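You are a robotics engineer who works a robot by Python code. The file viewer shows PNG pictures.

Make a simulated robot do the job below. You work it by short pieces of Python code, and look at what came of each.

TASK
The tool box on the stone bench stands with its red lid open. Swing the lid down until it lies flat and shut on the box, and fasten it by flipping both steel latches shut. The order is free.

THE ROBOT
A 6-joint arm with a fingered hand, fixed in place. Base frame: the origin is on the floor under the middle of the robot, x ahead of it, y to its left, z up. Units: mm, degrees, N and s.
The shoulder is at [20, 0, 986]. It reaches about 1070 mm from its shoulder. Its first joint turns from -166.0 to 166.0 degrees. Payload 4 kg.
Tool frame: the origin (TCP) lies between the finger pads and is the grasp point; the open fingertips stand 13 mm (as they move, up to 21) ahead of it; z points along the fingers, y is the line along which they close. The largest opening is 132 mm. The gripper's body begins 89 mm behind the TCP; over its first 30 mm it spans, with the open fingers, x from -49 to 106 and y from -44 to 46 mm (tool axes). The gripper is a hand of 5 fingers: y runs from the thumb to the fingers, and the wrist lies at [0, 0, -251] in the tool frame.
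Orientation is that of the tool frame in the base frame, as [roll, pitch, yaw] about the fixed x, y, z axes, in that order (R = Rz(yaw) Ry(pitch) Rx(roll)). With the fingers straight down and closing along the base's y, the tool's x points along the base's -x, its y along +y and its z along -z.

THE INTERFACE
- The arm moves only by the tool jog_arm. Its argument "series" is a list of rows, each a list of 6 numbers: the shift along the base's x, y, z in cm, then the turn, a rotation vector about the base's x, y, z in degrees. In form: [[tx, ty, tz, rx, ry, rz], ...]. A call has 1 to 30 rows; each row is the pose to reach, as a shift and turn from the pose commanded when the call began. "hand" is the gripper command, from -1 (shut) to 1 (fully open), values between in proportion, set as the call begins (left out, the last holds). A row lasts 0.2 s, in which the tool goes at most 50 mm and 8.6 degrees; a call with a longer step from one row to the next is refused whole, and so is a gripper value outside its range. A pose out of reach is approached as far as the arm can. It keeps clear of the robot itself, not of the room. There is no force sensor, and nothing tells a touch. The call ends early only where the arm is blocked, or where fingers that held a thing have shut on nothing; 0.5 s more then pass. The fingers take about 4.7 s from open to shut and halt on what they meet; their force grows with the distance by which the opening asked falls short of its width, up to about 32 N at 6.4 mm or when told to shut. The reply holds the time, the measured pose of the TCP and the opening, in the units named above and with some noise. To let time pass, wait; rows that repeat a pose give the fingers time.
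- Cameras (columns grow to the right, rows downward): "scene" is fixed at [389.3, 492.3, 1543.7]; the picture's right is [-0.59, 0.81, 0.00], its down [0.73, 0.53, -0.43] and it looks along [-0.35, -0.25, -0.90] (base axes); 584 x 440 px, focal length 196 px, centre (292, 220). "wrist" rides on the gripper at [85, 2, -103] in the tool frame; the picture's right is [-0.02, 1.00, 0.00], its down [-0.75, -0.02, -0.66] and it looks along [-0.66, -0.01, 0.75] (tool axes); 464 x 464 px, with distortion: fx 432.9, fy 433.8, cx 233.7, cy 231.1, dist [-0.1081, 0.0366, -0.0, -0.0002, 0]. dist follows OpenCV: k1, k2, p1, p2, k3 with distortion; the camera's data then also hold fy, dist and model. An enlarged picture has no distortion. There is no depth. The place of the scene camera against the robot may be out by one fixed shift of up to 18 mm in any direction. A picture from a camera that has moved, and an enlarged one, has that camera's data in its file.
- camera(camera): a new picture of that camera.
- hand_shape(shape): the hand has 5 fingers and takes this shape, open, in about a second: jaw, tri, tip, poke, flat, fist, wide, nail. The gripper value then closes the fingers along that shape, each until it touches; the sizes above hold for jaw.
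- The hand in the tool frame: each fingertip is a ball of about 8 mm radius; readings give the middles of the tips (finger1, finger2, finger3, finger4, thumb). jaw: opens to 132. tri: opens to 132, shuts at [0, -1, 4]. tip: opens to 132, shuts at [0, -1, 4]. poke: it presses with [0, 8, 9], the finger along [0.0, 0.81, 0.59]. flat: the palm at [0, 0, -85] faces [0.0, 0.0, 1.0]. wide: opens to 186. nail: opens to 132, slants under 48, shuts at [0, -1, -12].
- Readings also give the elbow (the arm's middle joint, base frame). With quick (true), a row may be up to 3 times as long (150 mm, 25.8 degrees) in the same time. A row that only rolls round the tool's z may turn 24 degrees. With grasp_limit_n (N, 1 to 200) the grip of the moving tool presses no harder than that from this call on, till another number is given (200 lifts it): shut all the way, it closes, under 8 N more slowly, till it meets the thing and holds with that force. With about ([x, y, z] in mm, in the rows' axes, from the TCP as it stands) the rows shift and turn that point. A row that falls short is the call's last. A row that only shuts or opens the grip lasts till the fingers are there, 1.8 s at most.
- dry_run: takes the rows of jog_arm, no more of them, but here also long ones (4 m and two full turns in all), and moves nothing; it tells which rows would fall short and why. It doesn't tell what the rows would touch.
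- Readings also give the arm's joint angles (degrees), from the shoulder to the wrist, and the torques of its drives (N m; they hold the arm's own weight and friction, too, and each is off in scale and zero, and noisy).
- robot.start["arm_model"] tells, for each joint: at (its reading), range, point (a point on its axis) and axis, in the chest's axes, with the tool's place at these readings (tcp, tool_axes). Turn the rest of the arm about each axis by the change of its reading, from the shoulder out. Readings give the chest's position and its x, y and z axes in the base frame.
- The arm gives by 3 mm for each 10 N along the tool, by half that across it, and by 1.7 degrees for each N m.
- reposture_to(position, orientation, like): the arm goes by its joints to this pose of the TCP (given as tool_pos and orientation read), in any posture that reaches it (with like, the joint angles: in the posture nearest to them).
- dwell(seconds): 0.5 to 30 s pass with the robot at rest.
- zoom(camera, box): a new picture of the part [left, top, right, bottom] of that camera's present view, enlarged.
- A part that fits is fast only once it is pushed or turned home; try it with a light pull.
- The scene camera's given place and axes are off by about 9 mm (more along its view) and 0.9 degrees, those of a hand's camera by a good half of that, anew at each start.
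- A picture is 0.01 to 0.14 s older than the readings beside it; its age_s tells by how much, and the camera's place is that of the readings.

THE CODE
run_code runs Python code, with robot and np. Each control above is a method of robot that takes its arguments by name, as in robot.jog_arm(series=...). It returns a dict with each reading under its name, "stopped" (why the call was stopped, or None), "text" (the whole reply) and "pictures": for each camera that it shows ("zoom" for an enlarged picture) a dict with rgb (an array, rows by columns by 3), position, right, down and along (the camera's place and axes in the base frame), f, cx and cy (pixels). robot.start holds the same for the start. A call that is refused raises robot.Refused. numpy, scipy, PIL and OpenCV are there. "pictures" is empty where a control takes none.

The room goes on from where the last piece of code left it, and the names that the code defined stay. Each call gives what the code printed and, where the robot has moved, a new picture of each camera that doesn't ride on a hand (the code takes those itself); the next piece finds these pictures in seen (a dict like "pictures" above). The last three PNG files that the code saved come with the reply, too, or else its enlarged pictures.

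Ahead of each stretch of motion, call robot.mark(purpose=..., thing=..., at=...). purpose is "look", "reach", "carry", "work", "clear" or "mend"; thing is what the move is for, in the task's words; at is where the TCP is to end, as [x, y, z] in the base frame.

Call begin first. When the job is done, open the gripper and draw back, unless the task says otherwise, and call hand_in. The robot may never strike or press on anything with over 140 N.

Request:
begin()

```text
The code runs in /workdir/runs/start0.
time_s: 0.0
tool_pos: [-178.6, 604.5, 1207.4]
orientation: [180.0, -0.1, -180.0]
finger_gap: 131.6
shape: jaw
fingertips: [[35.1, 73.8, 5.0], [12.3, 73.7, 4.9], [-12.7, 74.2, 4.9], [-34.8, 73.7, 4.7], [-0.3, -75.9, 3.4]]
joint angles: [-108.3, 36.3, 0.0, 39.0, 0.3, 104.7, 18.0]
joint torques: [-0.73, -28.68, 0.45, -9.97, 0.3, 0.15, 0.2]
elbow: [-73.8, 285.5, 1326.0]
chest position: [-0.1, -1.4, 985.8]
chest axes: [[1.0, -0.0002, 0.0], [0.0002, 1.0, 0.0], [0.0, 0.0, 1.0]]
at 0 s; pictures: scene
```

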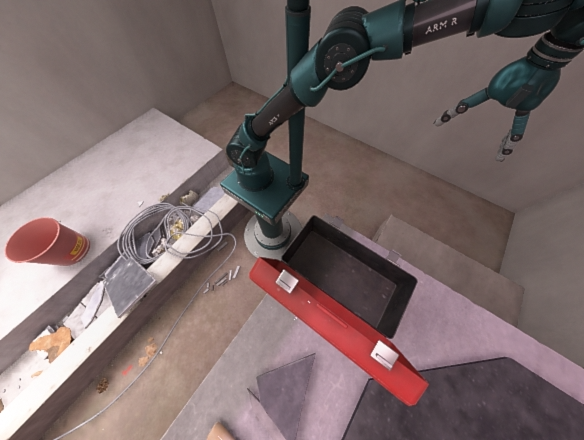

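```python
print(robot.start.keys())
for k,v in robot.start.items():
    if k!='pictures': print(k, v)
for k,v in robot.start['pictures'].items():
    print(k,{a:b for a,b in v.items() if a!='rgb'})
from PIL import Image
z=robot.zoom(camera='scene',box=[230,190,450,420])
print(z['text'])
print({a:b for a,b in z['pictures']['zoom'].items() if a!='rgb'})
Image.fromarray(z['pictures']['zoom']['rgb']).save('z1.png')
w=robot.camera(camera='wrist')
print({a:b for a,b in w['pictures']['wrist'].items() if a!='rgb'})
Image.fromarray(w['pictures']['wrist']['rgb']).save('w1.png')
```

```text
dict_keys(['stopped', 'text', 'time_s', 'tool_pos', 'orientation', 'finger_gap', 'shape', 'fingertips', 'joint angles', 'joint torques', 'elbow', 'chest position', 'chest axes', 'pictures', 'arm_model'])
stopped None
text time_s: 0.0
tool_pos: [-178.6, 604.5, 1207.4]
orientation: [180.0, -0.1, -180.0]
finger_gap: 131.6
shape: jaw
fingertips: [[35.1, 73.8, 5.0], [12.3, 73.7, 4.9], [-12.7, 74.2, 4.9], [-34.8, 73.7, 4.7], [-0.3, -75.9, 3.4]]
joint angles: [-108.3, 36.3, 0.0, 39.0, 0.3, 104.7, 18.0]
joint torques: [-0.73, -28.68, 0.45, -9.97, 0.3, 0.15, 0.2]
elbow: [-73.8, 285.5, 1326.0]
chest position: [-0.1, -1.4, 985.8]
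chest axes: [[1.0, -0.0002, 0.0], [0.0002, 1.0, 0.0], [0.0, 0.0, 1.0]]
time_s 0.0
tool_pos [-178.6, 604.5, 1207.4]
orientation [180.0, -0.1, -180.0]
finger_gap 131.6
shape jaw
fingertips [[35.1, 73.8, 5.0], [12.3, 73.7, 4.9], [-12.7, 74.2, 4.9], [-34.8, 73.7, 4.7], [-0.3, -75.9, 3.4]]
joint angles [-108.3, 36.3, 0.0, 39.0, 0.3, 104.7, 18.0]
joint torques [-0.73, -28.68, 0.45, -9.97, 0.3, 0.15, 0.2]
elbow [-73.8, 285.5, 1326.0]
chest position [-0.1, -1.4, 985.8]
chest axes [[1.0, -0.0002, 0.0], [0.0002, 1.0, 0.0], [0.0, 0.0, 1.0]]
arm_model {'at': [-108.25, 36.29, 0.0, 38.95, 0.3, 104.74, 17.95], 'range': [[-164.0, 164.0], [-84.0, 118.0], [0.0, 0.0], [2.0, 147.0], [-84.0, 84.0], [-115.0, 115.0], [-172.0, 172.0]], 'point': [[20.0, 0.0, -176.1], [20.0, 0.0, 0.0], [-5.3, 76.7, 110.0], [-74.5, 286.5, 342.6], [-154.0, 527.6, 451.2], [-179.0, 605.0, 472.7], [-179.1, 605.0, 402.7]], 'axis': [[0.0, 0.0, -1.0], [-0.9497, -0.3132, 0.0], [0.0, 0.0, 0.0], [-0.9497, -0.3132, 0.0], [-0.0798, 0.2419, -0.967], [-0.9513, -0.3084, 0.0013], [-0.0014, -0.0001, -1.0]], 'slides': [False, False, False, False, False, False, False], 'tcp': [-179.4, 604.9, 221.3], 'tool_axes': [[-1.0, -0.0002, 0.0014], [-0.0002, 1.0, -0.0001], [-0.0014, -0.0001, -1.0]]}
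scene {'position': array([ 389.3,  492.3, 1543.7]), 'right': array([-0.5857,  0.8105,  0.    ]), 'down': array([ 0.7321,  0.5291, -0.429 ]), 'along': array([-0.3477, -0.2513, -0.9033]), 'f': 195.7, 'cx': 292.0, 'cy': 220.0, 'age_s': 0.032}
wrist {'position': array([-264.1,  607.1, 1310.6]), 'right': array([2.030e-02, 9.998e-01, 7.000e-04]), 'down': array([ 0.7533, -0.0157,  0.6575]), 'along': array([ 0.6574, -0.0128, -0.7535]), 'f': 432.9, 'cx': 233.7, 'cy': 231.1, 'fy': 433.8, 'dist': array([-0.1081,  0.0366, -0.    , -0.0002,  0.    ]), 'model': 'radial', 'age_s': 0.032}
1.91 times; it has an f, cx and cy of its own
{'position': array([ 389.3,  492.3, 1543.7]), 'right': array([-0.5857,  0.8105,  0.    ]), 'down': array([ 0.7321,  0.5291, -0.429 ]), 'along': array([-0.3477, -0.2513, -0.9033]), 'f': 374.4, 'cx': 200.2, 'cy': 57.4, 'age_s': 0.032}
{'position': array([-264.1,  607.1, 1310.6]), 'right': array([2.030e-02, 9.998e-01, 7.000e-04]), 'down': array([ 0.7533, -0.0157,  0.6575]), 'along': array([ 0.6574, -0.0128, -0.7535]), 'f': 432.9, 'cx': 233.7, 'cy': 231.1, 'fy': 433.8, 'dist': array([-0.1081,  0.0366, -0.    , -0.0002,  0.    ]), 'model': 'radial', 'age_s': 0.032}
at 0 s; pictures: z1.png, w1.png
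```

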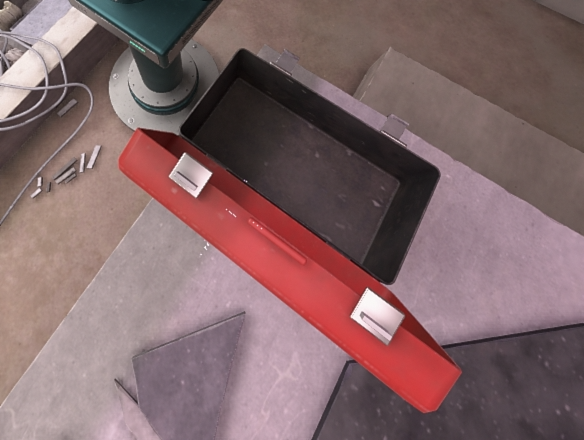

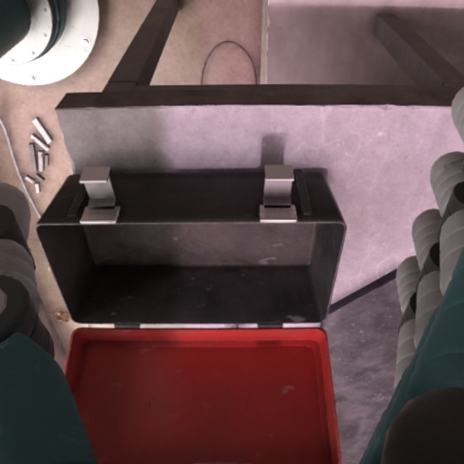

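```python
P={}
def zm(name,cam,box):
    z=robot.zoom(camera=cam,box=box)
    p=z['pictures']['zoom']; P[name]=p
    Image.fromarray(p['rgb']).save(name+'.png')
    print(name,p['rgb'].shape,{a:b for a,b in p.items() if a in('f','cx','cy','fy')})
    return p
P['w0']=w['pictures']['wrist']; P['s0']=robot.start['pictures']['scene']; P['z1']=z['pictures']['zoom']
zm('wa','wrist',[55,150,145,240])
zm('wb','wrist',[235,150,325,240])
zm('wc','wrist',[20,120,360,460])
```

```text
wa (464, 464, 3) {'f': 2148.5, 'cx': 906.0, 'cy': 414.5}
wb (464, 464, 3) {'f': 2211.9, 'cx': -6.7, 'cy': 417.7}
wc (464, 464, 3) {'f': 564.1, 'cx': 293.0, 'cy': 149.8}
at 0 s; pictures: wa.png, wb.png, wc.png
```

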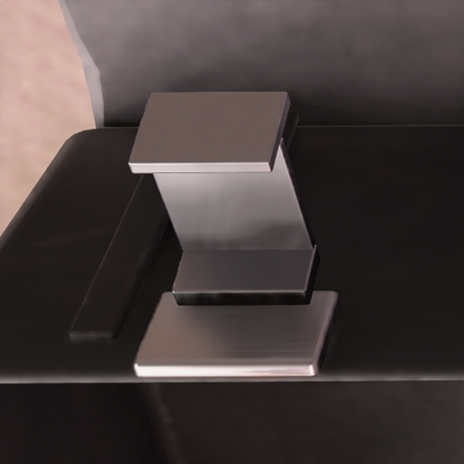

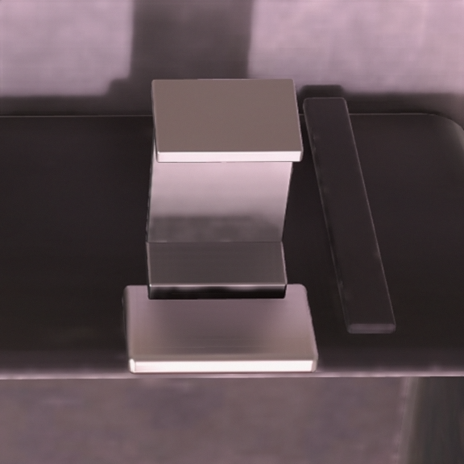

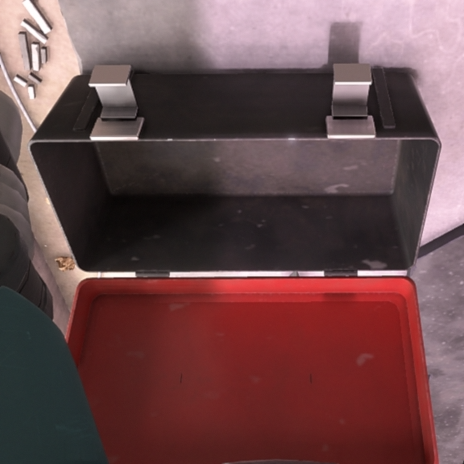

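```python
zm('sa','scene',[300,200,370,253])
zm('sb','scene',[365,235,435,288])
zm('sc','scene',[355,325,445,410])
```

```text
sa (440, 584, 3) {'f': 1624.7, 'cx': -65.0, 'cy': 166.0}
sb (440, 584, 3) {'f': 1624.7, 'cx': -604.6, 'cy': -124.5}
sc (440, 584, 3) {'f': 1013.1, 'cx': -267.1, 'cy': -543.5}
at 0 s; pictures: sa.png, sb.png, sc.png
```

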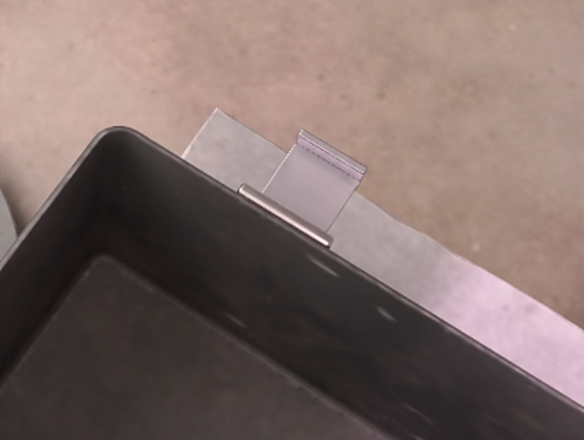

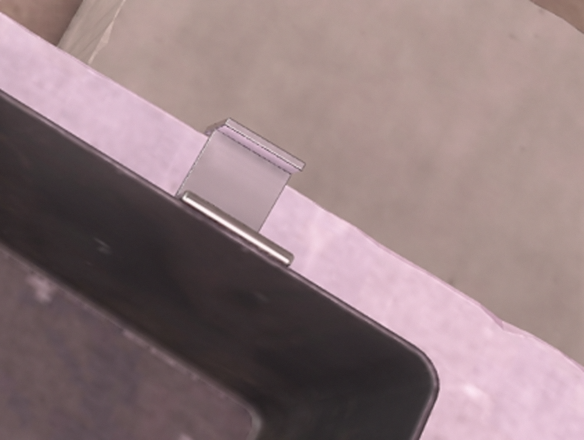

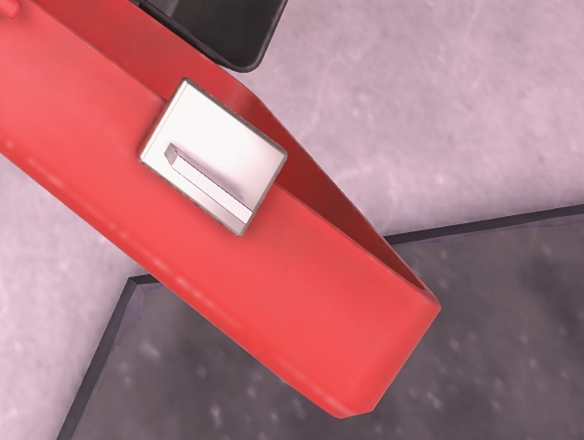

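```python
import cv2
def ray(p,u,v):
    if 'dist' in p and p.get('dist') is not None:
        K=np.array([[p['f'],0,p['cx']],[0,p.get('fy',p['f']),p['cy']],[0,0,1]])
        x,y=cv2.undistortPoints(np.array([[[u,v]]],float),K,np.array(p['dist'],float))[0,0]
    else:
        x=(u-p['cx'])/p['f']; y=(v-p['cy'])/p['f']
    d=np.array(p['right'])*x+np.array(p['down'])*y+np.array(p['along'])
    return np.array(p['position'],float),d/np.linalg.norm(d)
def tri(*obs):
    A=np.zeros((3,3));b=np.zeros(3);R=[]
    for n,u,v in obs:
        o,d=ray(P[n],u,v);M=np.eye(3)-np.outer(d,d);A+=M;b+=M@o;R.append((o,M))
    X=np.linalg.solve(A,b)
    return X.round(1),[round(float(np.linalg.norm(M@(X-o))),1) for o,M in R]
def proj(p,X):
    X=np.atleast_2d(np.array(X,float))-p['position']
    c=np.stack([X@p['right'],X@p['down'],X@p['along']],1)
    x=c[:,0]/c[:,2];y=c[:,1]/c[:,2]
    if p.get('dist') is not None:
        k=p['dist'];r2=x*x+y*y;s=1+k[0]*r2+k[1]*r2*r2;x=x*s;y=y*s
    return np.stack([x*p['f']+p['cx'],y*p.get('fy',p['f'])+p['cy']],1)
def onplane(n,u,v,ax,val):
    o,d=ray(P[n],u,v);return (o+d*(val-o[ax])/d[ax]).round(1)
print('FL',tri(('wc',28,140),('z1',241,46)))
print('FR',tri(('wc',442,139),('z1',442,169)))
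print('RR',tri(('wc',414,271),('z1',393,289)))
print('RL',tri(('wc',78,272),('z1',177,129)))
print('latchA plate top L',tri(('wa',135,371),('sa',241,186)))
print('latchA plate top R',tri(('wa',318,371),('sa',332,239)))
print('latchB plate top L',tri(('wb',129,367),('sb',185,192)))
print('latchB plate top R',tri(('wb',317,367),('sb',293,259)))
print('latchA lip top L',tri(('wa',129,164),('sa',302,129)))
print('latchA lip top R',tri(('wa',271,164),('sa',367,168)))
print('latchB lip top L',tri(('wb',158,152),('sb',229,118)))
print('latchB lip top R',tri(('wb',301,152),('sb',305,164)))
print('bench corner',tri(('w0',56,109),('sa',218,108)))
```

```text
FL (array([ 74.2, 357.3, 903. ]), [6.4, 6.4])
FR (array([ 78.2, 747.5, 909.9]), [8.4, 8.4])
RR (array([282.6, 748.6, 908.9]), [10.8, 10.8])
RL (array([275.2, 353.4, 904.7]), [9.2, 9.2])
latchA plate top L (array([ 71.2, 419.9, 906.3]), [8.1, 8.1])
latchA plate top R (array([ 71.2, 464.6, 907.7]), [7.7, 7.7])
latchB plate top L (array([ 73.8, 641.4, 908.7]), [8.8, 8.8])
latchB plate top R (array([ 74.7, 686. , 909.2]), [8.9, 8.9])
latchA lip top L (array([ 22.2, 426. , 889. ]), [7.8, 7.8])
latchA lip top R (array([ 22.8, 459.5, 889.4]), [7.7, 7.7])
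latchB lip top L (array([ 25. , 647.8, 890.5]), [8.8, 8.8])
latchB lip top R (array([ 25.7, 680.7, 890.8]), [8.9, 8.9])
bench corner (array([-21.7, 374.7, 782.7]), [7.4, 7.4])
at 0 s; pictures: none, as the robot has not moved
```

```python
from scipy.spatial.transform import Rotation as Rot
from PIL import ImageDraw
def Rof(r): return Rot.from_euler('xyz',r['orientation'],degrees=True).as_matrix()
def tipsW(r): return np.array(r['tool_pos'])+np.array(r['fingertips'])@Rof(r).T
def overlay(n,pts,out,scale=1,lines=()):
    im=Image.fromarray(P[n]['rgb']); im=im.resize((im.width*scale,im.height*scale),Image.LANCZOS); d=ImageDraw.Draw(im)
    if len(pts):
      for u,v in proj(P[n],pts):
        u=(u+.5)*scale-.5;v=(v+.5)*scale-.5
        d.line([u-4,v,u+4,v],fill=(0,255,0));d.line([u,v-4,u,v+4],fill=(0,255,0))
    for L in lines:
        q=(proj(P[n],L)+.5)*scale-.5
        d.line([tuple(a) for a in q],fill=(255,255,0))
    im.save(out)
zm('sh','scene',[420,60,580,180])
T=tipsW(robot.start);print(T,proj(P['sh'],T), proj(P['w0'],T))
overlay('sh',T,'o1.png',2)
zm('sbase','scene',[190,110,350,270])
th=np.linspace(0,2*np.pi,60)
overlay('sbase',[[20,0,986],[20,0,810],[0,0,0]],'o2.png',2,lines=[np.stack([200*np.cos(th),200*np.sin(th),0*th],1)])
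overlay('w0',T,'o3.png',2)
```

```text
sh (440, 584, 3) {'f': 714.3, 'cx': -467.2, 'cy': 585.0}
[[-213.70867318  678.3        1202.46126864]
 [-190.90853338  678.2        1202.521475  ]
 [-165.90857145  678.7        1202.47784179]
 [-143.80825605  678.2        1202.63926973]
 [-178.30593457  528.6        1203.99948158]] [[296.78013234 286.85989163]
 [289.18570857 307.35731804]
 [281.41871754 331.20797534]
 [272.98448115 352.16796234]
 [ 54.89583932 223.43001973]] [[ 4.96142992e+02  1.06194661e+02]
 [ 4.69822429e+02  1.75475537e+02]
 [ 4.47430079e+02  2.36208383e+02]
 [ 4.28546198e+02  2.80317635e+02]
 [-4.62688352e-01  2.18182761e+02]]
sbase (440, 584, 3) {'f': 538.2, 'cx': 352.5, 'cy': 302.5}
at 0 s; pictures: sbase.png, o2.png, o3.png
```

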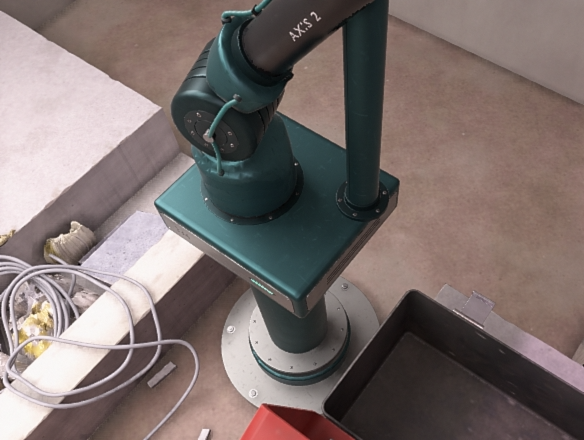

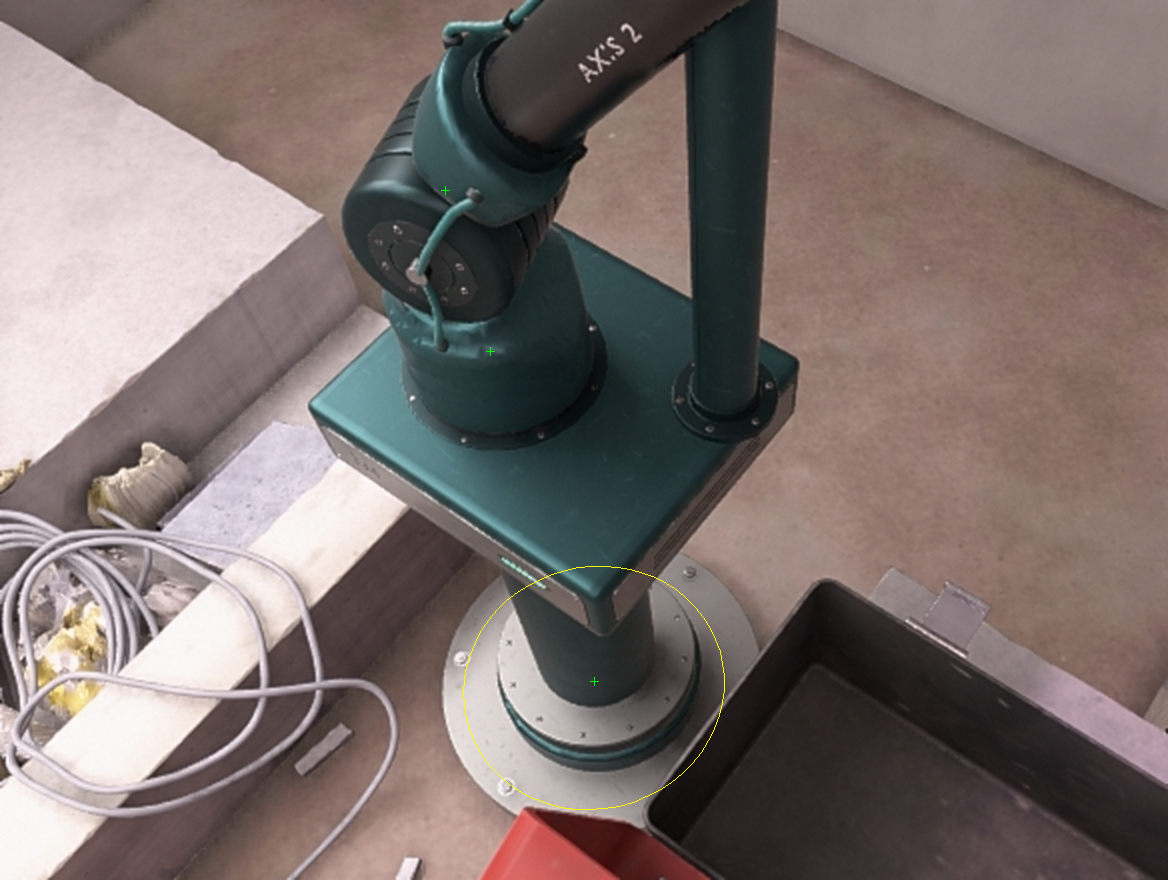

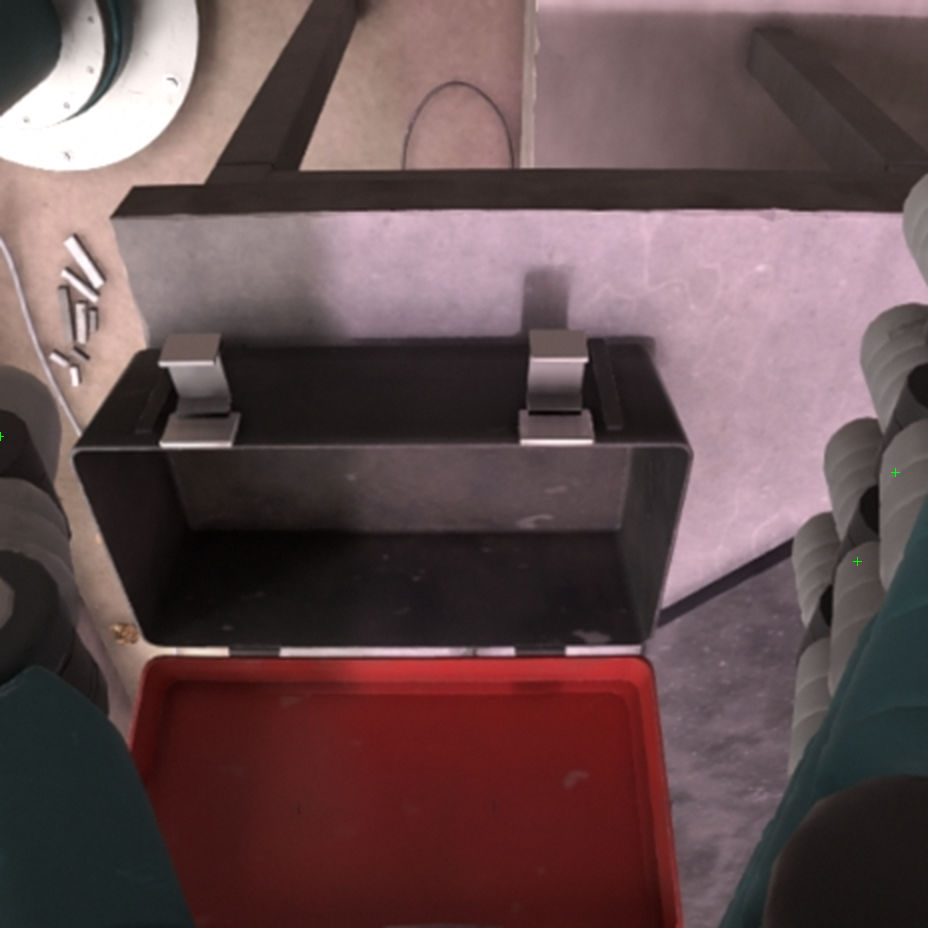

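View /workdir/runs/start0/o1.png

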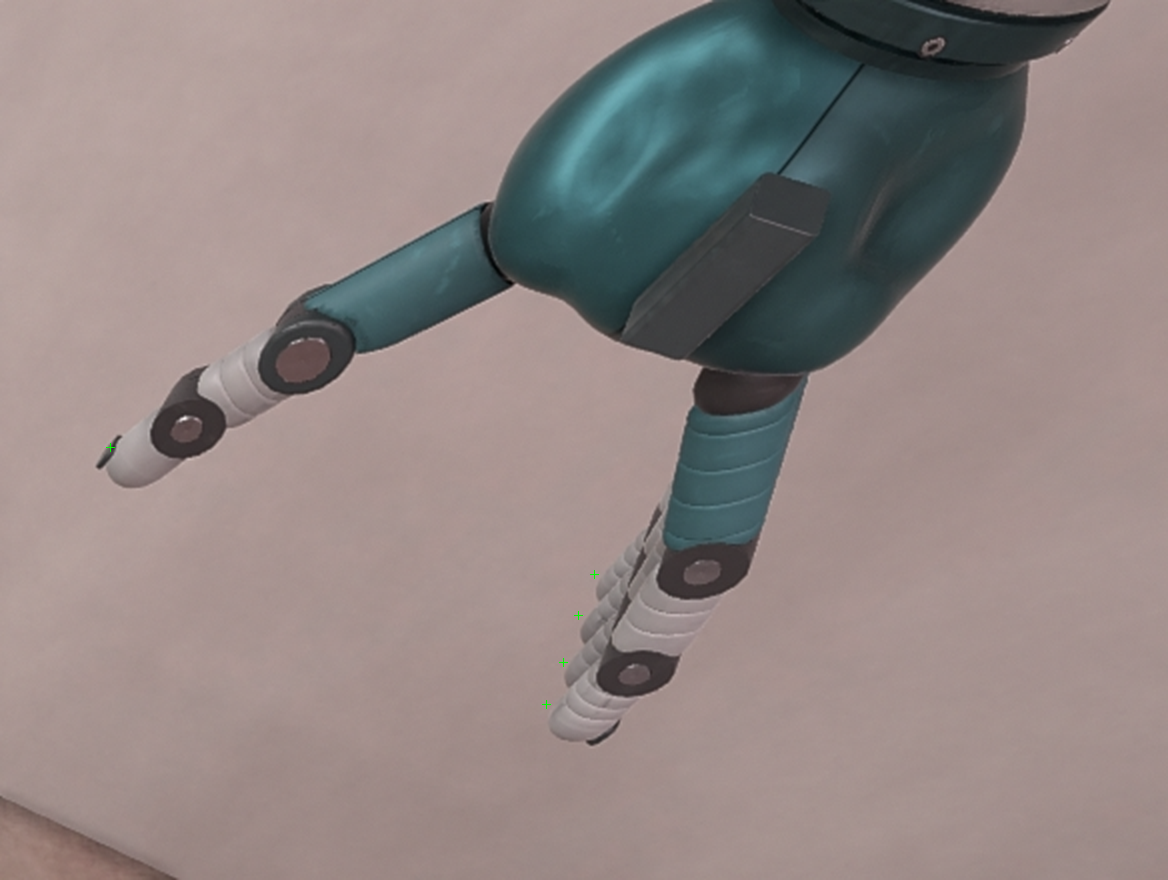

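```python
zm('sd','scene',[240,245,337,318])
zm('se','scene',[285,285,382,358])
zm('wd','wrist',[100,340,300,464])
```

```text
sd (440, 584, 3) {'f': 1178.3, 'cx': 313.1, 'cy': -150.3}
se (440, 584, 3) {'f': 1178.3, 'cx': 42.1, 'cy': -391.1}
wd (464, 464, 3) {'f': 968.1, 'cx': 310.7, 'cy': -93.1}
at 0 s; pictures: sd.png, se.png, wd.png
```

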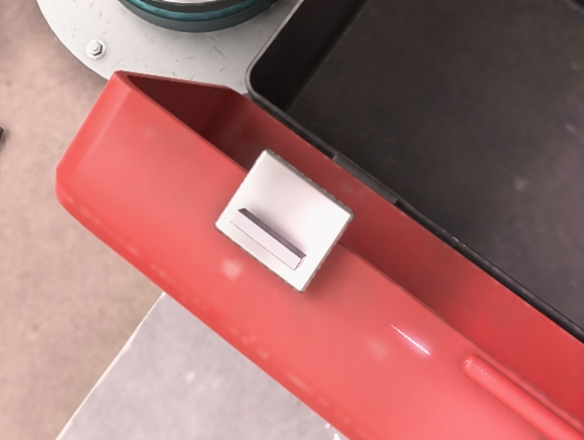

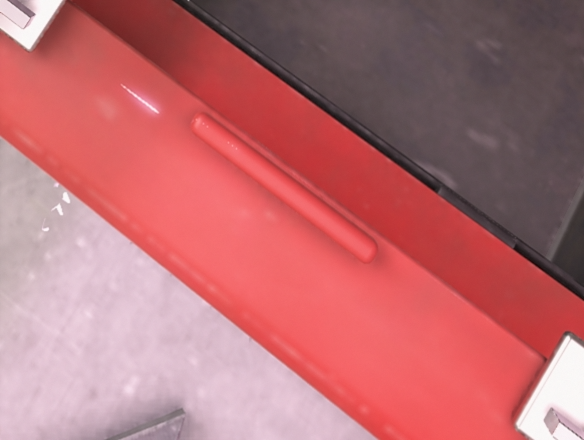

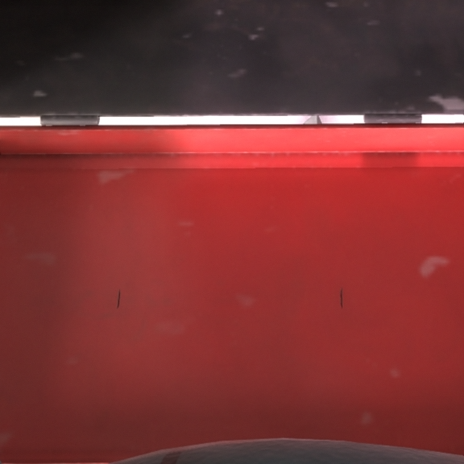

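```python
from scipy.optimize import least_squares
for uv in [(86,41),(34,78)]: print('w',onplane('w0',*uv,2,25))
for uv in [(230,329),(253,393),(345,286)]: print('s',onplane('sbase',*uv,2,25))
print(onplane('sd',96,48,2,25))
zm('we','wrist',[0,0,120,120])
zm('wf','wrist',[344,130,464,320])
zm('wg','wrist',[0,150,120,300])
```

```text
w [114.3 169.5  25. ]
w [217.6 -19.5  25. ]
s [  96.3 -180.8   25. ]
s [208.2   6.3  25. ]
s [-228.3   16.6   25. ]
[207.8   7.2  25. ]
we (464, 464, 3) {'f': 1524.9, 'cx': 870.0, 'cy': 859.4}
wf (464, 464, 3) {'f': 1023.6, 'cx': -125.0, 'cy': 247.0}
wg (464, 464, 3) {'f': 1298.2, 'cx': 746.9, 'cy': 251.0}
at 0 s; pictures: we.png, wf.png, wg.png
```

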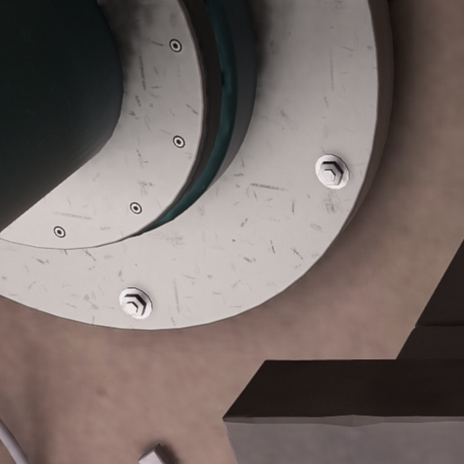

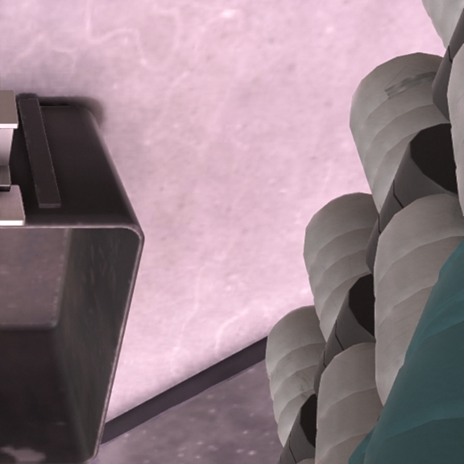

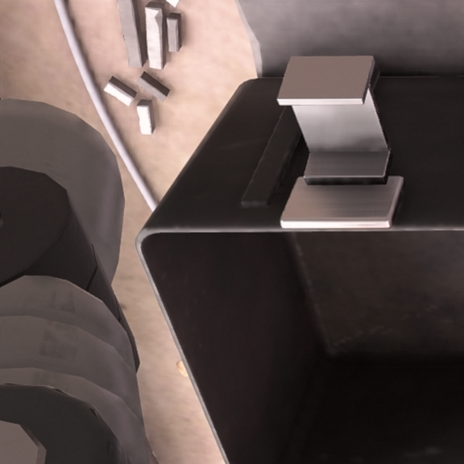

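```python
r0=robot.start
TOOL={n:(np.array(r0['tool_pos']),Rof(r0)) for n in P if n.startswith('w')}
def corr(n,cs,cw):
    p=dict(P[n])
    if n in TOOL:
        t,R=TOOL[n]; dR=Rot.from_rotvec(R@np.radians(cw[3:])).as_matrix(); dp=R@cw[:3]
    else:
        dR=Rot.from_rotvec(np.radians(cs[3:])).as_matrix(); dp=cs[:3]
    p['position']=p['position']+dp
    for k in('right','down','along'): p[k]=dR@p[k]
    return p
OBS={
 'pAL':[('wa',135,371),('sa',241,186)],'pAR':[('wa',318,371),('sa',332,239)],
 'pBL':[('wb',129,367),('sb',185,192)],'pBR':[('wb',317,367),('sb',293,259)],
 'lAL':[('wa',129,164),('sa',302,129)],'lAR':[('wa',271,164),('sa',367,168)],
 'lBL':[('wb',158,152),('sb',229,118)],'lBR':[('wb',301,152),('sb',305,164)],
 'bench':[('we',223,418),('sa',218,108)],
 'hAL':[('wd',41,120),('sd',333,158)],'hAR':[('wd',100,120),('sd',396,202)],
 'hBL':[('wd',364,118),('se',440,190)],'hBR':[('wd',421,118),('se',516,244)],
 'b0':[('we',133,305),('sd',96,48)],'b60':[('we',330,173)],'b300':[('sbase',230,329)],'b180':[('sbase',345,286)],
}
KN=[(T[4],'sh',66.3,231.3,1.0),(T[3],'sh',286.3,358.8,1.0),(T[1],'wf',416,114,1.5),(T[2],'wf',364,248,1.5),(T[3],'wf',320,357,1.5)]
def BA(verbose=True):
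    names=[k for k in OBS if not (k[0]=='b' and k[1].isdigit())]
    X0=np.concatenate([np.zeros(12),[212,25]]+[tri(*OBS[k])[0] for k in names])
    def res(x,show=False):
        cs,cw=x[:6],x[6:12]; rb,zb=x[12:14]; X={k:x[14+3*i:17+3*i] for i,k in enumerate(names)}
        for k in OBS:
            if k not in X:
                a=np.radians(int(k[1:])); X[k]=np.array([rb*np.cos(a),rb*np.sin(a),zb])
        C={}
        def rr(Xk,n,u,v):
            if n not in C: C[n]=corr(n,cs,cw)
            o,d=ray(C[n],u,v); e=Xk-o; return e-d*(d@e),np.linalg.norm(e)
        r=[cs[:3]/10,cs[3:]/0.6,cw[:3]/3.5,cw[3:]/0.35,[(zb-25)/10]]
        for k in OBS:
            for n,u,v in OBS[k]:
                e,L=rr(X[k],n,u,v); r.append(e/(0.4+L*0.0008))
                if show and np.linalg.norm(e)>1: print('  res',k,n,e.round(1))
        for Xk,n,u,v,s in KN:
            e,L=rr(Xk,n,u,v); r.append(e/s)
            if show: print('  kn',n,e.round(1))
        for g in 'plh':
            zz=np.array([X[g+s][2] for s in('AL','AR','BL','BR')]); r.append((zz-zz.mean())/0.4)
        r.append([(X['pAL'][2]+X['pBR'][2]-X['hAL'][2]-X['hBR'][2])/2/2.0])
        return np.concatenate(r) if not show else X
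    s=least_squares(res,X0); X=res(s.x,True)
    print('cost',s.cost,'cs',s.x[:6].round(2),'cw',s.x[6:12].round(2),s.x[12:14].round(1))
    if verbose:
        for k in X: print(k,X[k].round(1))
    return s.x[:6],s.x[6:12],X
cs,cw,X=BA()
```

```text
res b0 we [1.3 0.5 0.3]
  res b0 sd [ 0.5  1.8 -0.6]
  res b60 we [-2.2 -0.4 -0.5]
  res b300 sbase [ 1.1  1.6 -0.9]
  res b180 sbase [-0.5 -3.   1.2]
  kn sh [-0.4  0.3  0.8]
  kn sh [-0.   0.4  0.3]
  kn wf [-0.2 -0.5 -0.4]
  kn wf [ 0.8 -0.8  0.2]
  kn wf [ 0.3 -1.  -0.4]
cost 21.58276263129473 cs [ 4.46 -2.23  2.07 -0.46  0.12  0.48] cw [ 1.7  -0.46 -5.82 -0.23  0.29 -1.19] [216.1  51.9]
pAL [ 75.2 417.2 904.8]
pAR [ 74.5 462.3 904.9]
pBL [ 73.5 641.5 904.9]
pBR [ 73.5 686.8 904.9]
lAL [ 25.6 422.4 886.5]
lAR [ 25.6 456.3 886.5]
lBL [ 24.  647.3 886.5]
lBR [ 24.  680.6 886.5]
bench [-19.1 368.6 778.5]
hAL [287.3 421.2 903.3]
hAR [286.6 461.9 903.3]
hBL [284.9 646.4 903.4]
hBR [284.4 686.3 903.5]
b0 [216.1   0.   51.9]
b60 [108.1 187.2  51.9]
b300 [ 108.1 -187.2   51.9]
b180 [-216.1    0.    51.9]
at 0 s; pictures: none, as the robot has not moved
```

```python
RAW=dict(P)
def C(n): return corr(n,cs,cw)
yaw=np.radians(0.5); Rb=Rot.from_rotvec([0,0,yaw]).as_matrix()
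H=np.array([286,554,904.])
def lidW(a,r,y,t):
    a=np.radians(a); u=np.array([-np.cos(a),0,np.sin(a)]); n=np.array([np.sin(a),0,np.cos(a)])
    return H+Rb@(r*u+t*n+np.array([0,y,0]))
def hit(n,u,v,p0,nrm):
    o,d=ray(C(n),u,v); return o+d*((p0-o)@nrm)/(d@nrm)
kp=[('sd',267,149,-135,0),('sd',354,212,-89.6,0),('sd',304,293,-89.6,1),('sd',215,226,-135,1),('sc',184,77,89.6,0),('sc',288,152,135,0),('sc',241,237,135,1),('sc',139,158,89.6,1)]
def f(x):
    a,r,y0,t0,t1=x
    return np.concatenate([proj(C(n),lidW(a,r,y+y0,[t0,t1][k]))[0]-[u,v] for n,u,v,y,k in kp])
s=least_squares(f,[105,212,0,-10,25]);print(s.x,s.fun.round(1))
for a in (100,103,105,107,110):
    u_=Rb@np.array([-np.cos(np.radians(a)),0,np.sin(np.radians(a))]); n_=Rb@np.array([np.sin(np.radians(a)),0,np.cos(np.radians(a))])
    out=[]
    for n,u,v in [('sd',190,128),('se',450,293),('sc',360,247),('sd',200,336),('se',200,306),('sc',200,316),('se',285,188),('sd',267,149),('sd',215,226),('sd',265,238)]:
        q=hit(n,u,v,H+209*u_,u_)-H; out.append(round(q@n_,1))
    print(a,out)
# latch B side profile, on plane y = const
for nm,u,v,y in [('lip top back',301,161,680.6),('lip top front',301,152,680.6),('lip bottom front',294,79,680.6),('lip bottom front L',152,80,647.3),('lip top front L',158,152,647.3),('plate bottom R',305,285,686.8),('plate bottom L',124,286,641.5)]:
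    print(nm,hit('wb',u,v,np.array([24 if 'lip' in nm else 73.5,0,0]),np.array([1,0,0])).round(1))
print('A side')
for nm,u,v,y in [('lip top front',271,164,456.3),('lip top back',273,172,456.3),('lip bot front',287,92,456.3),('lever outer',282,142,454.8),('lever inner',314,249,454.8),('bracket top front',306,291,454.8),('bracket top back',310,304,454.8)]:
    print(nm,hit('wa',u,v,np.array([0,y,0]),np.array([0,1,0])).round(1))
for nm,u,v,y in [('lip top front',129,164,422.4),('lip bot front',151,92,422.4),('lever at lip',153,174,424.2),('lever inner',183,251,424.2),('bracket top front',173,292,424.2),('bracket top back',177,305,424.2)]:
    print(nm,hit('wa',u,v,np.array([0,y,0]),np.array([0,1,0])).round(1))
for nm,n,u,v,y in [('lever outer L','sb',213,129,649),('lever inner L','sb',177,194,649),('lever outer R','sb',291,174,679),('lever inner R','sb',258,233,679),('tab bottom','sb',205,131,647.3)]:
    print(nm,hit(n,u,v,np.array([0,y,0]),np.array([0,1,0])).round(1))
```

```text
[ 1.03206294e+02  2.11780030e+02  7.01285870e-02 -2.09206791e+00
  3.08372065e+01] [-5.6 -4.5  9.4  7.8  6.7  6.6 -5.8 -4.6 -8.1 -7.2  5.4  4.6  6.3  4.1
 -9.2 -7.4]
100 [np.float64(20.4), np.float64(22.5), np.float64(21.2), np.float64(75.5), np.float64(73.7), np.float64(72.3), np.float64(27.4), np.float64(10.0), np.float64(42.8), np.float64(35.5)]
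103 [np.float64(9.5), np.float64(11.7), np.float64(10.3), np.float64(65.3), np.float64(63.5), np.float64(62.0), np.float64(16.6), np.float64(-1.0), np.float64(32.1), np.float64(24.7)]
105 [np.float64(2.3), np.float64(4.4), np.float64(3.0), np.float64(58.6), np.float64(56.8), np.float64(55.3), np.float64(9.4), np.float64(-8.3), np.float64(25.0), np.float64(17.6)]
107 [np.float64(-5.0), np.float64(-2.9), np.float64(-4.3), np.float64(51.8), np.float64(50.0), np.float64(48.5), np.float64(2.1), np.float64(-15.6), np.float64(17.8), np.float64(10.4)]
110 [np.float64(-16.1), np.float64(-13.9), np.float64(-15.3), np.float64(41.7), np.float64(39.9), np.float64(38.3), np.float64(-8.9), np.float64(-26.8), np.float64(7.1), np.float64(-0.5)]
lip top back [ 24.  680.  890.3]
lip top front [ 24.  680.4 886.6]
lip bottom front [ 24.  682.2 855. ]
lip bottom front L [ 24.  647.6 855.3]
lip top front L [ 24.  647.1 886.4]
plate bottom R [ 73.5 687.5 872.7]
plate bottom L [ 73.5 641.8 872.9]
A side
lip top front [ 26.  456.3 885.9]
lip top back [ 28.4 456.3 885.8]
lip bot front [ 20.3 456.3 862.9]
lever outer [ 30.1 454.8 870.3]
lever inner [ 67.2 454.8 864.3]
bracket top front [ 70.8 454.8 877.5]
bracket top back [ 75.6 454.8 876.7]
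lip top front [ 25.7 422.4 886.2]
lip bot front [ 20.9 422.4 861.8]
lever at lip [ 34.  424.2 878.3]
lever inner [ 61.4 424.2 873. ]
bracket top front [ 64.6 424.2 885.9]
bracket top back [ 68.9 424.2 885.7]
lever outer L [ 20.9 649.  865.6]
lever inner L [ 55.6 649.  863.8]
lever outer R [ 29.4 679.  883. ]
lever inner R [ 58.8 679.  879.4]
tab bottom [ 22.1 647.3 862.6]
at 0 s; pictures: none, as the robot has not moved
```

```python
from scipy.spatial.transform import Slerp
cmd={'p':np.array([-179.0,604.7,1207.3]),'R':Rot.from_euler('xyz',[180,0,180],degrees=True).as_matrix()}
def Rp(pitch):  # tool z towards +x of the box, pitched down by 'pitch'; tool x = +y of the box
    a=np.radians(pitch); z=np.array([np.cos(a),0,-np.sin(a)]); y=np.array([np.sin(a),0,np.cos(a)])
    return Rb@np.stack([np.cross(y,z),y,z],1)
def rows(poses,c=None):
    c=c or cmd
    return [[*map(float,(p-c['p'])/10),*map(float,Rot.from_matrix(R@c['R'].T).as_rotvec(degrees=True))] for p,R in poses]
def steps(poses):
    q=[(cmd['p'],cmd['R'])]+list(poses)
    return max(np.linalg.norm(b[0]-a[0]) for a,b in zip(q,q[1:])),max(np.degrees(Rot.from_matrix(b[1]@a[1].T).magnitude()) for a,b in zip(q,q[1:]))
last={}
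def go(poses,**kw):
    r=robot.jog_arm(series=rows(poses),**kw)
    cmd['p'],cmd['R']=poses[-1][0].copy(),poses[-1][1].copy(); last['r']=r
    print(r['text']); print('stopped',r['stopped'],'err',(np.array(r['tool_pos'])-cmd['p']).round(1),Rot.from_matrix(Rof(r)@cmd['R'].T).as_rotvec(degrees=True).round(2))
    return r
def ease(n,k=0.25):
    t=np.arange(1,n+1)/n; v=1/(1-k)
    return np.where(t<k,v*t*t/(2*k),np.where(t>1-k,1-v*(1-t)**2/(2*k),v*(t-k/2)))
def line(p1,R1,n,p0=None,R0=None):
    p0=cmd['p'] if p0 is None else p0; R0=cmd['R'] if R0 is None else R0
    S=Slerp([0,1],Rot.from_matrix([R0,R1])); return [(p0+(np.array(p1)-p0)*s,S(min(s,1)).as_matrix()) for s in ease(n)]
def hv(g): return 2*g/132-1
def wshot(name):
    r=robot.camera(camera='wrist'); P[name]=r['pictures']['wrist']; rr=r if 'tool_pos' in r else last['r']
    TOOL[name]=(np.array(rr['tool_pos']),Rof(rr)); Image.fromarray(P[name]['rgb']).save(name+'.png')
def wz(name,box):
    zm(name,'wrist',box); rr=last['r']; TOOL[name]=(np.array(rr['tool_pos']),Rof(rr))
print(lidW(105.5,209,0,0),lidW(105.5,209,0,55))
m1=line([368,554.7,1155],Rp(90),18); print(steps(m1))
test=m1+[(np.array([368,554.7,1090.]),Rp(90)),(np.array([230,554,1110.]),Rp(88)),(np.array([140,553,1040.]),Rp(60)),(np.array([90,552,950.]),Rp(30)),(np.array([75,552,925.]),Rp(30)),(np.array([-20,552,925.]),Rp(35)),(np.array([10,440,850.]),Rp(45)),(np.array([55,440,915.]),Rp(45)),(np.array([10,664,850.]),Rp(45)),(np.array([55,664,915.]),Rp(45))]
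print(robot.dry_run(series=rows(test))['text'])
```

```text
[ 341.8506939   554.48740162 1105.39876472] [ 394.84835076  554.94990517 1090.70065404]
(np.float64(40.87145965085875), np.float64(6.629629629629644))
would fall short: row 4, 5, 6, 7, 8, 9, 10, 11, 12, 13, 14, 15, 16, 17, 18, 19, 20, 21, 22, 23, 24, 25, 26, 27, 28 (row 4: the arm would meet the robot's body; short by 21.0 mm and 3.0 degrees; no clear posture reaches the last pose from here; it does with the tool turned by [0.0, 15.0, 0.0] degrees about the base axes)
fingertips at the last pose, as now bent (base frame): [[110.0, 700.0, 963.0], [110.0, 677.0, 963.0], [111.0, 653.0, 963.0], [111.0, 630.0, 963.0], [3.0, 664.0, 859.0]]
at 0 s; pictures: scene
```

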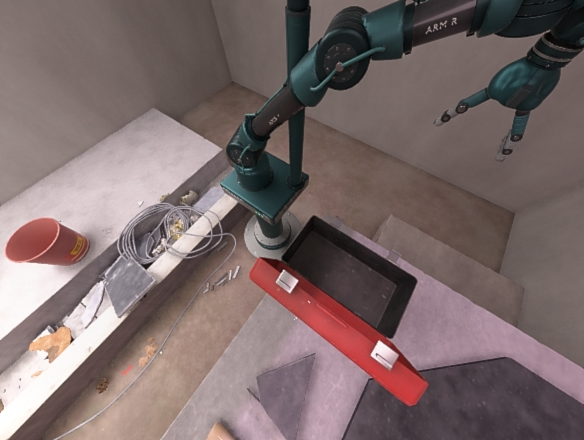

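```python
for zz in (760,790,810):
    print(zz,'pole base',hit('sbase',363,202,np.array([0,0,zz]),np.array([0,0,1.])).round(0),'arm base',hit('sbase',252,180,np.array([0,0,zz]),np.array([0,0,1.])).round(0))
zm('sg','scene',[200,0,440,200])
def dry(poses):
    t=robot.dry_run(series=rows(poses))['text']; return t.split('\nfingertips')[0]
p0=cmd['p'];R0=cmd['R']
for d in ([30,0,0],[50,0,0],[70,0,0],[150,0,0],[150,0,-50],[150,0,-100],[150,50,0],[150,100,0],[150,100,-50],[0,0,-100],[0,-50,0],[0,0,50]):
    print(d,dry([(p0+d,R0)]))
print('rot',dry([(p0,Rp(90))]))
```

```text
760 pole base [-81. 159. 760.] arm base [ -1. -33. 760.]
790 pole base [-63. 172. 790.] arm base [ 14. -13. 790.]
810 pole base [-51. 180. 810.] arm base [ 24.   0. 810.]
sg (440, 584, 3) {'f': 430.6, 'cx': 230.4, 'cy': 484.0}
[30, 0, 0] every row is in reach
[50, 0, 0] every row is in reach
[70, 0, 0] every row is in reach
[150, 0, 0] would fall short: row 1 (row 1: the arm would meet the robot's body; short by 53.0 mm and 0.0 degrees; another posture of the arm reaches the last pose)
[150, 0, -50] would fall short: row 1 (row 1: the arm would meet the robot's body; short by 96.0 mm and 0.0 degrees; no clear posture reaches the last pose from here; it does with the tool turned by [0.0, 15.0, 0.0] degrees about the base axes)
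[150, 0, -100] would fall short: row 1 (row 1: the arm would meet the robot's body; short by 126.0 mm and 0.0 degrees; no clear posture reaches the last pose from here; it does with the tool turned by [-11.0, 11.0, 0.0] degrees about the base axes)
[150, 50, 0] every row is in reach
[150, 100, 0] would fall short: row 1 (row 1: joint 5 at its end (1 is at the shoulder); short by 91.0 mm and 0.0 degrees; no clear posture reaches the last pose from here; it does with the tool turned by [21.0, 21.0, 0.0] degrees about the base axes)
[150, 100, -50] would fall short: row 1 (row 1: joint 5 at its end (1 is at the shoulder); short by 21.0 mm and 0.0 degrees; no clear posture reaches the last pose from here; it does with the tool turned by [21.0, 21.0, 0.0] degrees about the base axes)
[0, 0, -100] every row is in reach
[0, -50, 0] would fall short: row 1 (row 1: the arm would meet the robot's body; short by 41.0 mm and 0.0 degrees; no clear posture reaches the last pose from here)
[0, 0, 50] would fall short: row 1 (row 1: joint 5 at its end (1 is at the shoulder); short by 19.0 mm and 0.0 degrees; no clear posture reaches the last pose from here)
rot every row is in reach
at 0 s; pictures: scene, sg.png
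```

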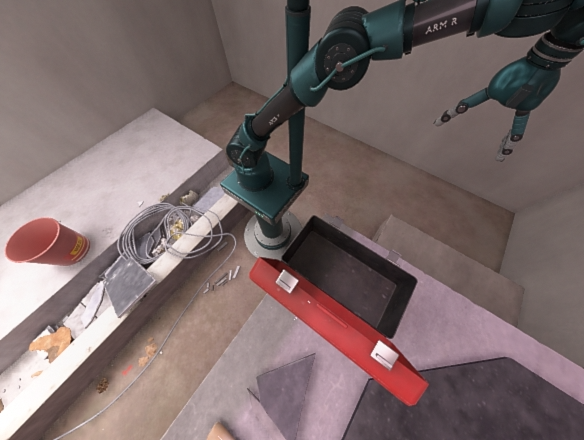

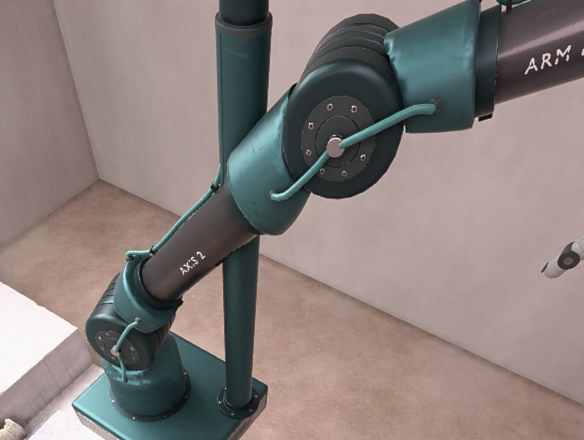

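```python
AM=robot.start['arm_model']; CH=np.array([0,0,986.])
q0=np.array(AM['at']); PT=np.array(AM['point']); AX=np.array(AM['axis'])
def fk(q):
    R=np.eye(3);t=np.zeros(3);pts=[]
    for i in range(7):
        pts.append(R@PT[i]+t+CH)
        if i==2: continue
        Ri=Rot.from_rotvec(AX[i]/np.linalg.norm(AX[i])*np.radians(q[i]-q0[i])).as_matrix()
        t=t+R@(PT[i]-Ri@PT[i]); R=R@Ri
    return R@np.array(AM['tcp'])+t+CH,R@np.array(AM['tool_axes']).T,np.array(pts)
def ik(p,R,q=None):
    q=q0 if q is None else q; idx=[0,1,3,4,5,6]
    def f(x):
        qq=np.zeros(7);qq[idx]=x;a,B,_=fk(qq)
        return np.r_[a-p,300*Rot.from_matrix(B@R.T).as_rotvec()]
    s=least_squares(f,q[idx]);qq=np.zeros(7);qq[idx]=s.x;return qq,np.linalg.norm(s.fun)
for d,sh in (([150,0,0],53),([150,0,-50],96),([150,0,-100],126),([0,-50,0],41),([150,50,0],0),([0,0,-100],0),([0,0,50],19),([150,100,0],91)):
    d=np.array(d,float);d*=1-sh/np.linalg.norm(d);q,e=ik(p0+d,R0);print(d.round(0),sh,q.round(1),fk(q)[2][3].round(0))
```

```text
[97.  0.  0.] 53 [-99.6  31.    0.   48.6  -0.  100.4   9.6] [ -25.  265. 1355.]
[ 59.   0. -20.] 96 [-103.    31.4    0.    51.1   -0.    97.4   13.1] [ -41.  265. 1353.]
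[ 45.   0. -30.] 126 [-104.3   31.6    0.    52.6   -0.    95.8   14.3] [ -47.  264. 1352.]
[ 0. -9.  0.] 41 [-108.5   34.2    0.    42.9   -0.   102.9   18.5] [ -72.  274. 1339.]
[150.  50.   0.] 0 [-94.3  42.5   0.   26.7  -0.  110.8   4.3] [  -5.  336. 1294.]
[   0.    0. -100.] 0 [-108.2   32.3    0.    62.5    0.    85.1   18.2] [ -67.  263. 1349.]
[ 0.  0. 31.] 19 [-108.2   41.4    0.    23.3   -0.   115.3   18.2] [ -83.  314. 1300.]
[74. 50.  0.] 91 [-100.8   49.6    0.    11.5   -0.   118.9   10.8] [ -50.  366. 1250.]
at 0 s; pictures: none, as the robot has not moved
```

```python
import re
def qp(j1,j2,j3=55):
    q=np.array([j1,j2,0,j3,0,180-j2-j3,18.]);a,B,_=fk(q);u,_,vt=np.linalg.svd(B);return a,u@vt
for j1 in (-50,-60,-70,-80,-90,-100,-108,-115,-125,-135):
    pre=[qp(-108.2,50)]+[qp(a,50) for a in np.linspace(-108.2,j1,5)[1:]]
    js=np.arange(48,8,-2.)
    t=dry(pre+[qp(j1,b) for b in js])
    m=re.search(r'\(row (\d+): ([^;]*)',t)
    print(j1,(int(m.group(1)),js[int(m.group(1))-6] if int(m.group(1))>5 else None,m.group(2)) if m else t)
```

```text
-50 every row is in reach
-60 every row is in reach
-70 every row is in reach
-80 (21, np.float64(18.0), "the arm would meet the robot's body")
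-90 (18, np.float64(24.0), "the arm would meet the robot's body")
-100 (15, np.float64(30.0), "the arm would meet the robot's body")
-108 (15, np.float64(30.0), "the arm would meet the robot's body")
-115 (2, None, "the arm would meet the robot's body")
-125 (2, None, "the arm would meet the robot's body")
-135 (2, None, "the arm would meet the robot's body")
at 0 s; pictures: scene
```

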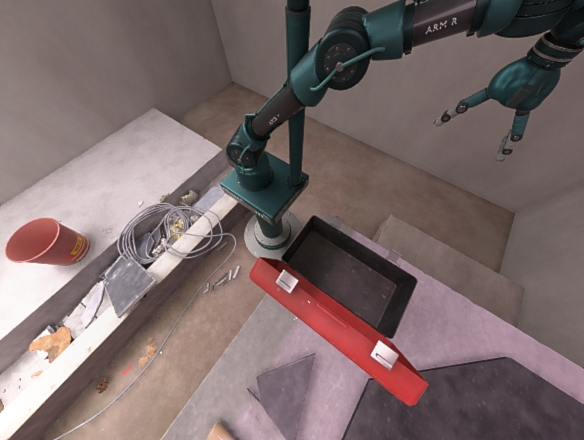

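```python
for j2 in (34,38,44,50,56,62,70):
    pre=[qp(-104,38),qp(-100,j2)]
    js=np.arange(-102,-130,-1.)
    t=dry(pre+[qp(a,j2) for a in js])
    m=re.search(r'\(row (\d+): ([^;]*)',t)
    print(j2,(int(m.group(1)),js[int(m.group(1))-3] if int(m.group(1))>2 else None,m.group(2)) if m else t)
for p,pi in [([368,554,1155],90),([368,554,1090],90),([230,554,1110],90),([180,554,1085],75),([140,553,1040],60),([90,552,950],30),([75,552,925],30),([-20,552,925],35),([10,440,850],45),([55,440,915],45),([10,440,850],60),([55,440,915],60),([10,664,850],45),([55,664,915],45)]:
    q,e=ik(np.array(p,float),Rp(pi),np.array([-90,35,0,70,0,70,80.]));print(p,pi,q.round(1),round(e,2))
```

```text
34 (10, np.float64(-109.0), "the arm would meet the robot's body")
38 (10, np.float64(-109.0), "the arm would meet the robot's body")
44 (10, np.float64(-109.0), "the arm would meet the robot's body")
50 (10, np.float64(-109.0), "the arm would meet the robot's body")
56 (10, np.float64(-109.0), "the arm would meet the robot's body")
62 (10, np.float64(-109.0), "the arm would meet the robot's body")
70 (3, np.float64(-102.0), "the arm would meet the robot's body")
[368, 554, 1155] 90 [-57.9  36.6   0.   47.1  -0.   96.3  57.4] 0.0
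[368, 554, 1090] 90 [-57.9  35.1   0.   60.2   0.   84.6  57.3] 0.0
[230, 554, 1110] 90 [-69.2  25.7   0.   73.5   0.   80.8  68.7] 0.0
[180, 554, 1085] 75 [-86.   24.4   0.   81.9  41.6  67.1  46. ] 0.0
[140, 553, 1040] 60 [-97.8  27.3   0.   90.5  55.   52.7  49.7] 0.0
[90, 552, 950] 30 [-113.3   45.     0.    96.4   77.2   35.    61.7] 0.0
[75, 552, 925] 30 [-114.7   47.4    0.    96.4   76.1   35.5   64.9] 0.0
[-20, 552, 925] 35 [-122.    49.2    0.    87.8   79.7   44.8   61.4] 0.0
[10, 440, 850] 45 [-120.9   38.3    0.   120.    49.3   36.4   95. ] 0.0
[55, 440, 915] 45 [-116.5   30.5    0.   120.9   53.4   37.6   85.1] 0.0
[10, 440, 850] 60 [-113.    30.7    0.   122.6   33.9   34.    95. ] 0.0
[55, 440, 915] 60 [-108.2   23.3    0.   121.7   37.5   38.5   84.8] 0.0
[10, 664, 850] 45 [-112.5   61.4    0.    64.2   73.3   46.8   52.1] 0.0
[55, 664, 915] 45 [-109.1   56.     0.    64.5   76.2   46.4   44.2] 0.0
at 0 s; pictures: scene
```

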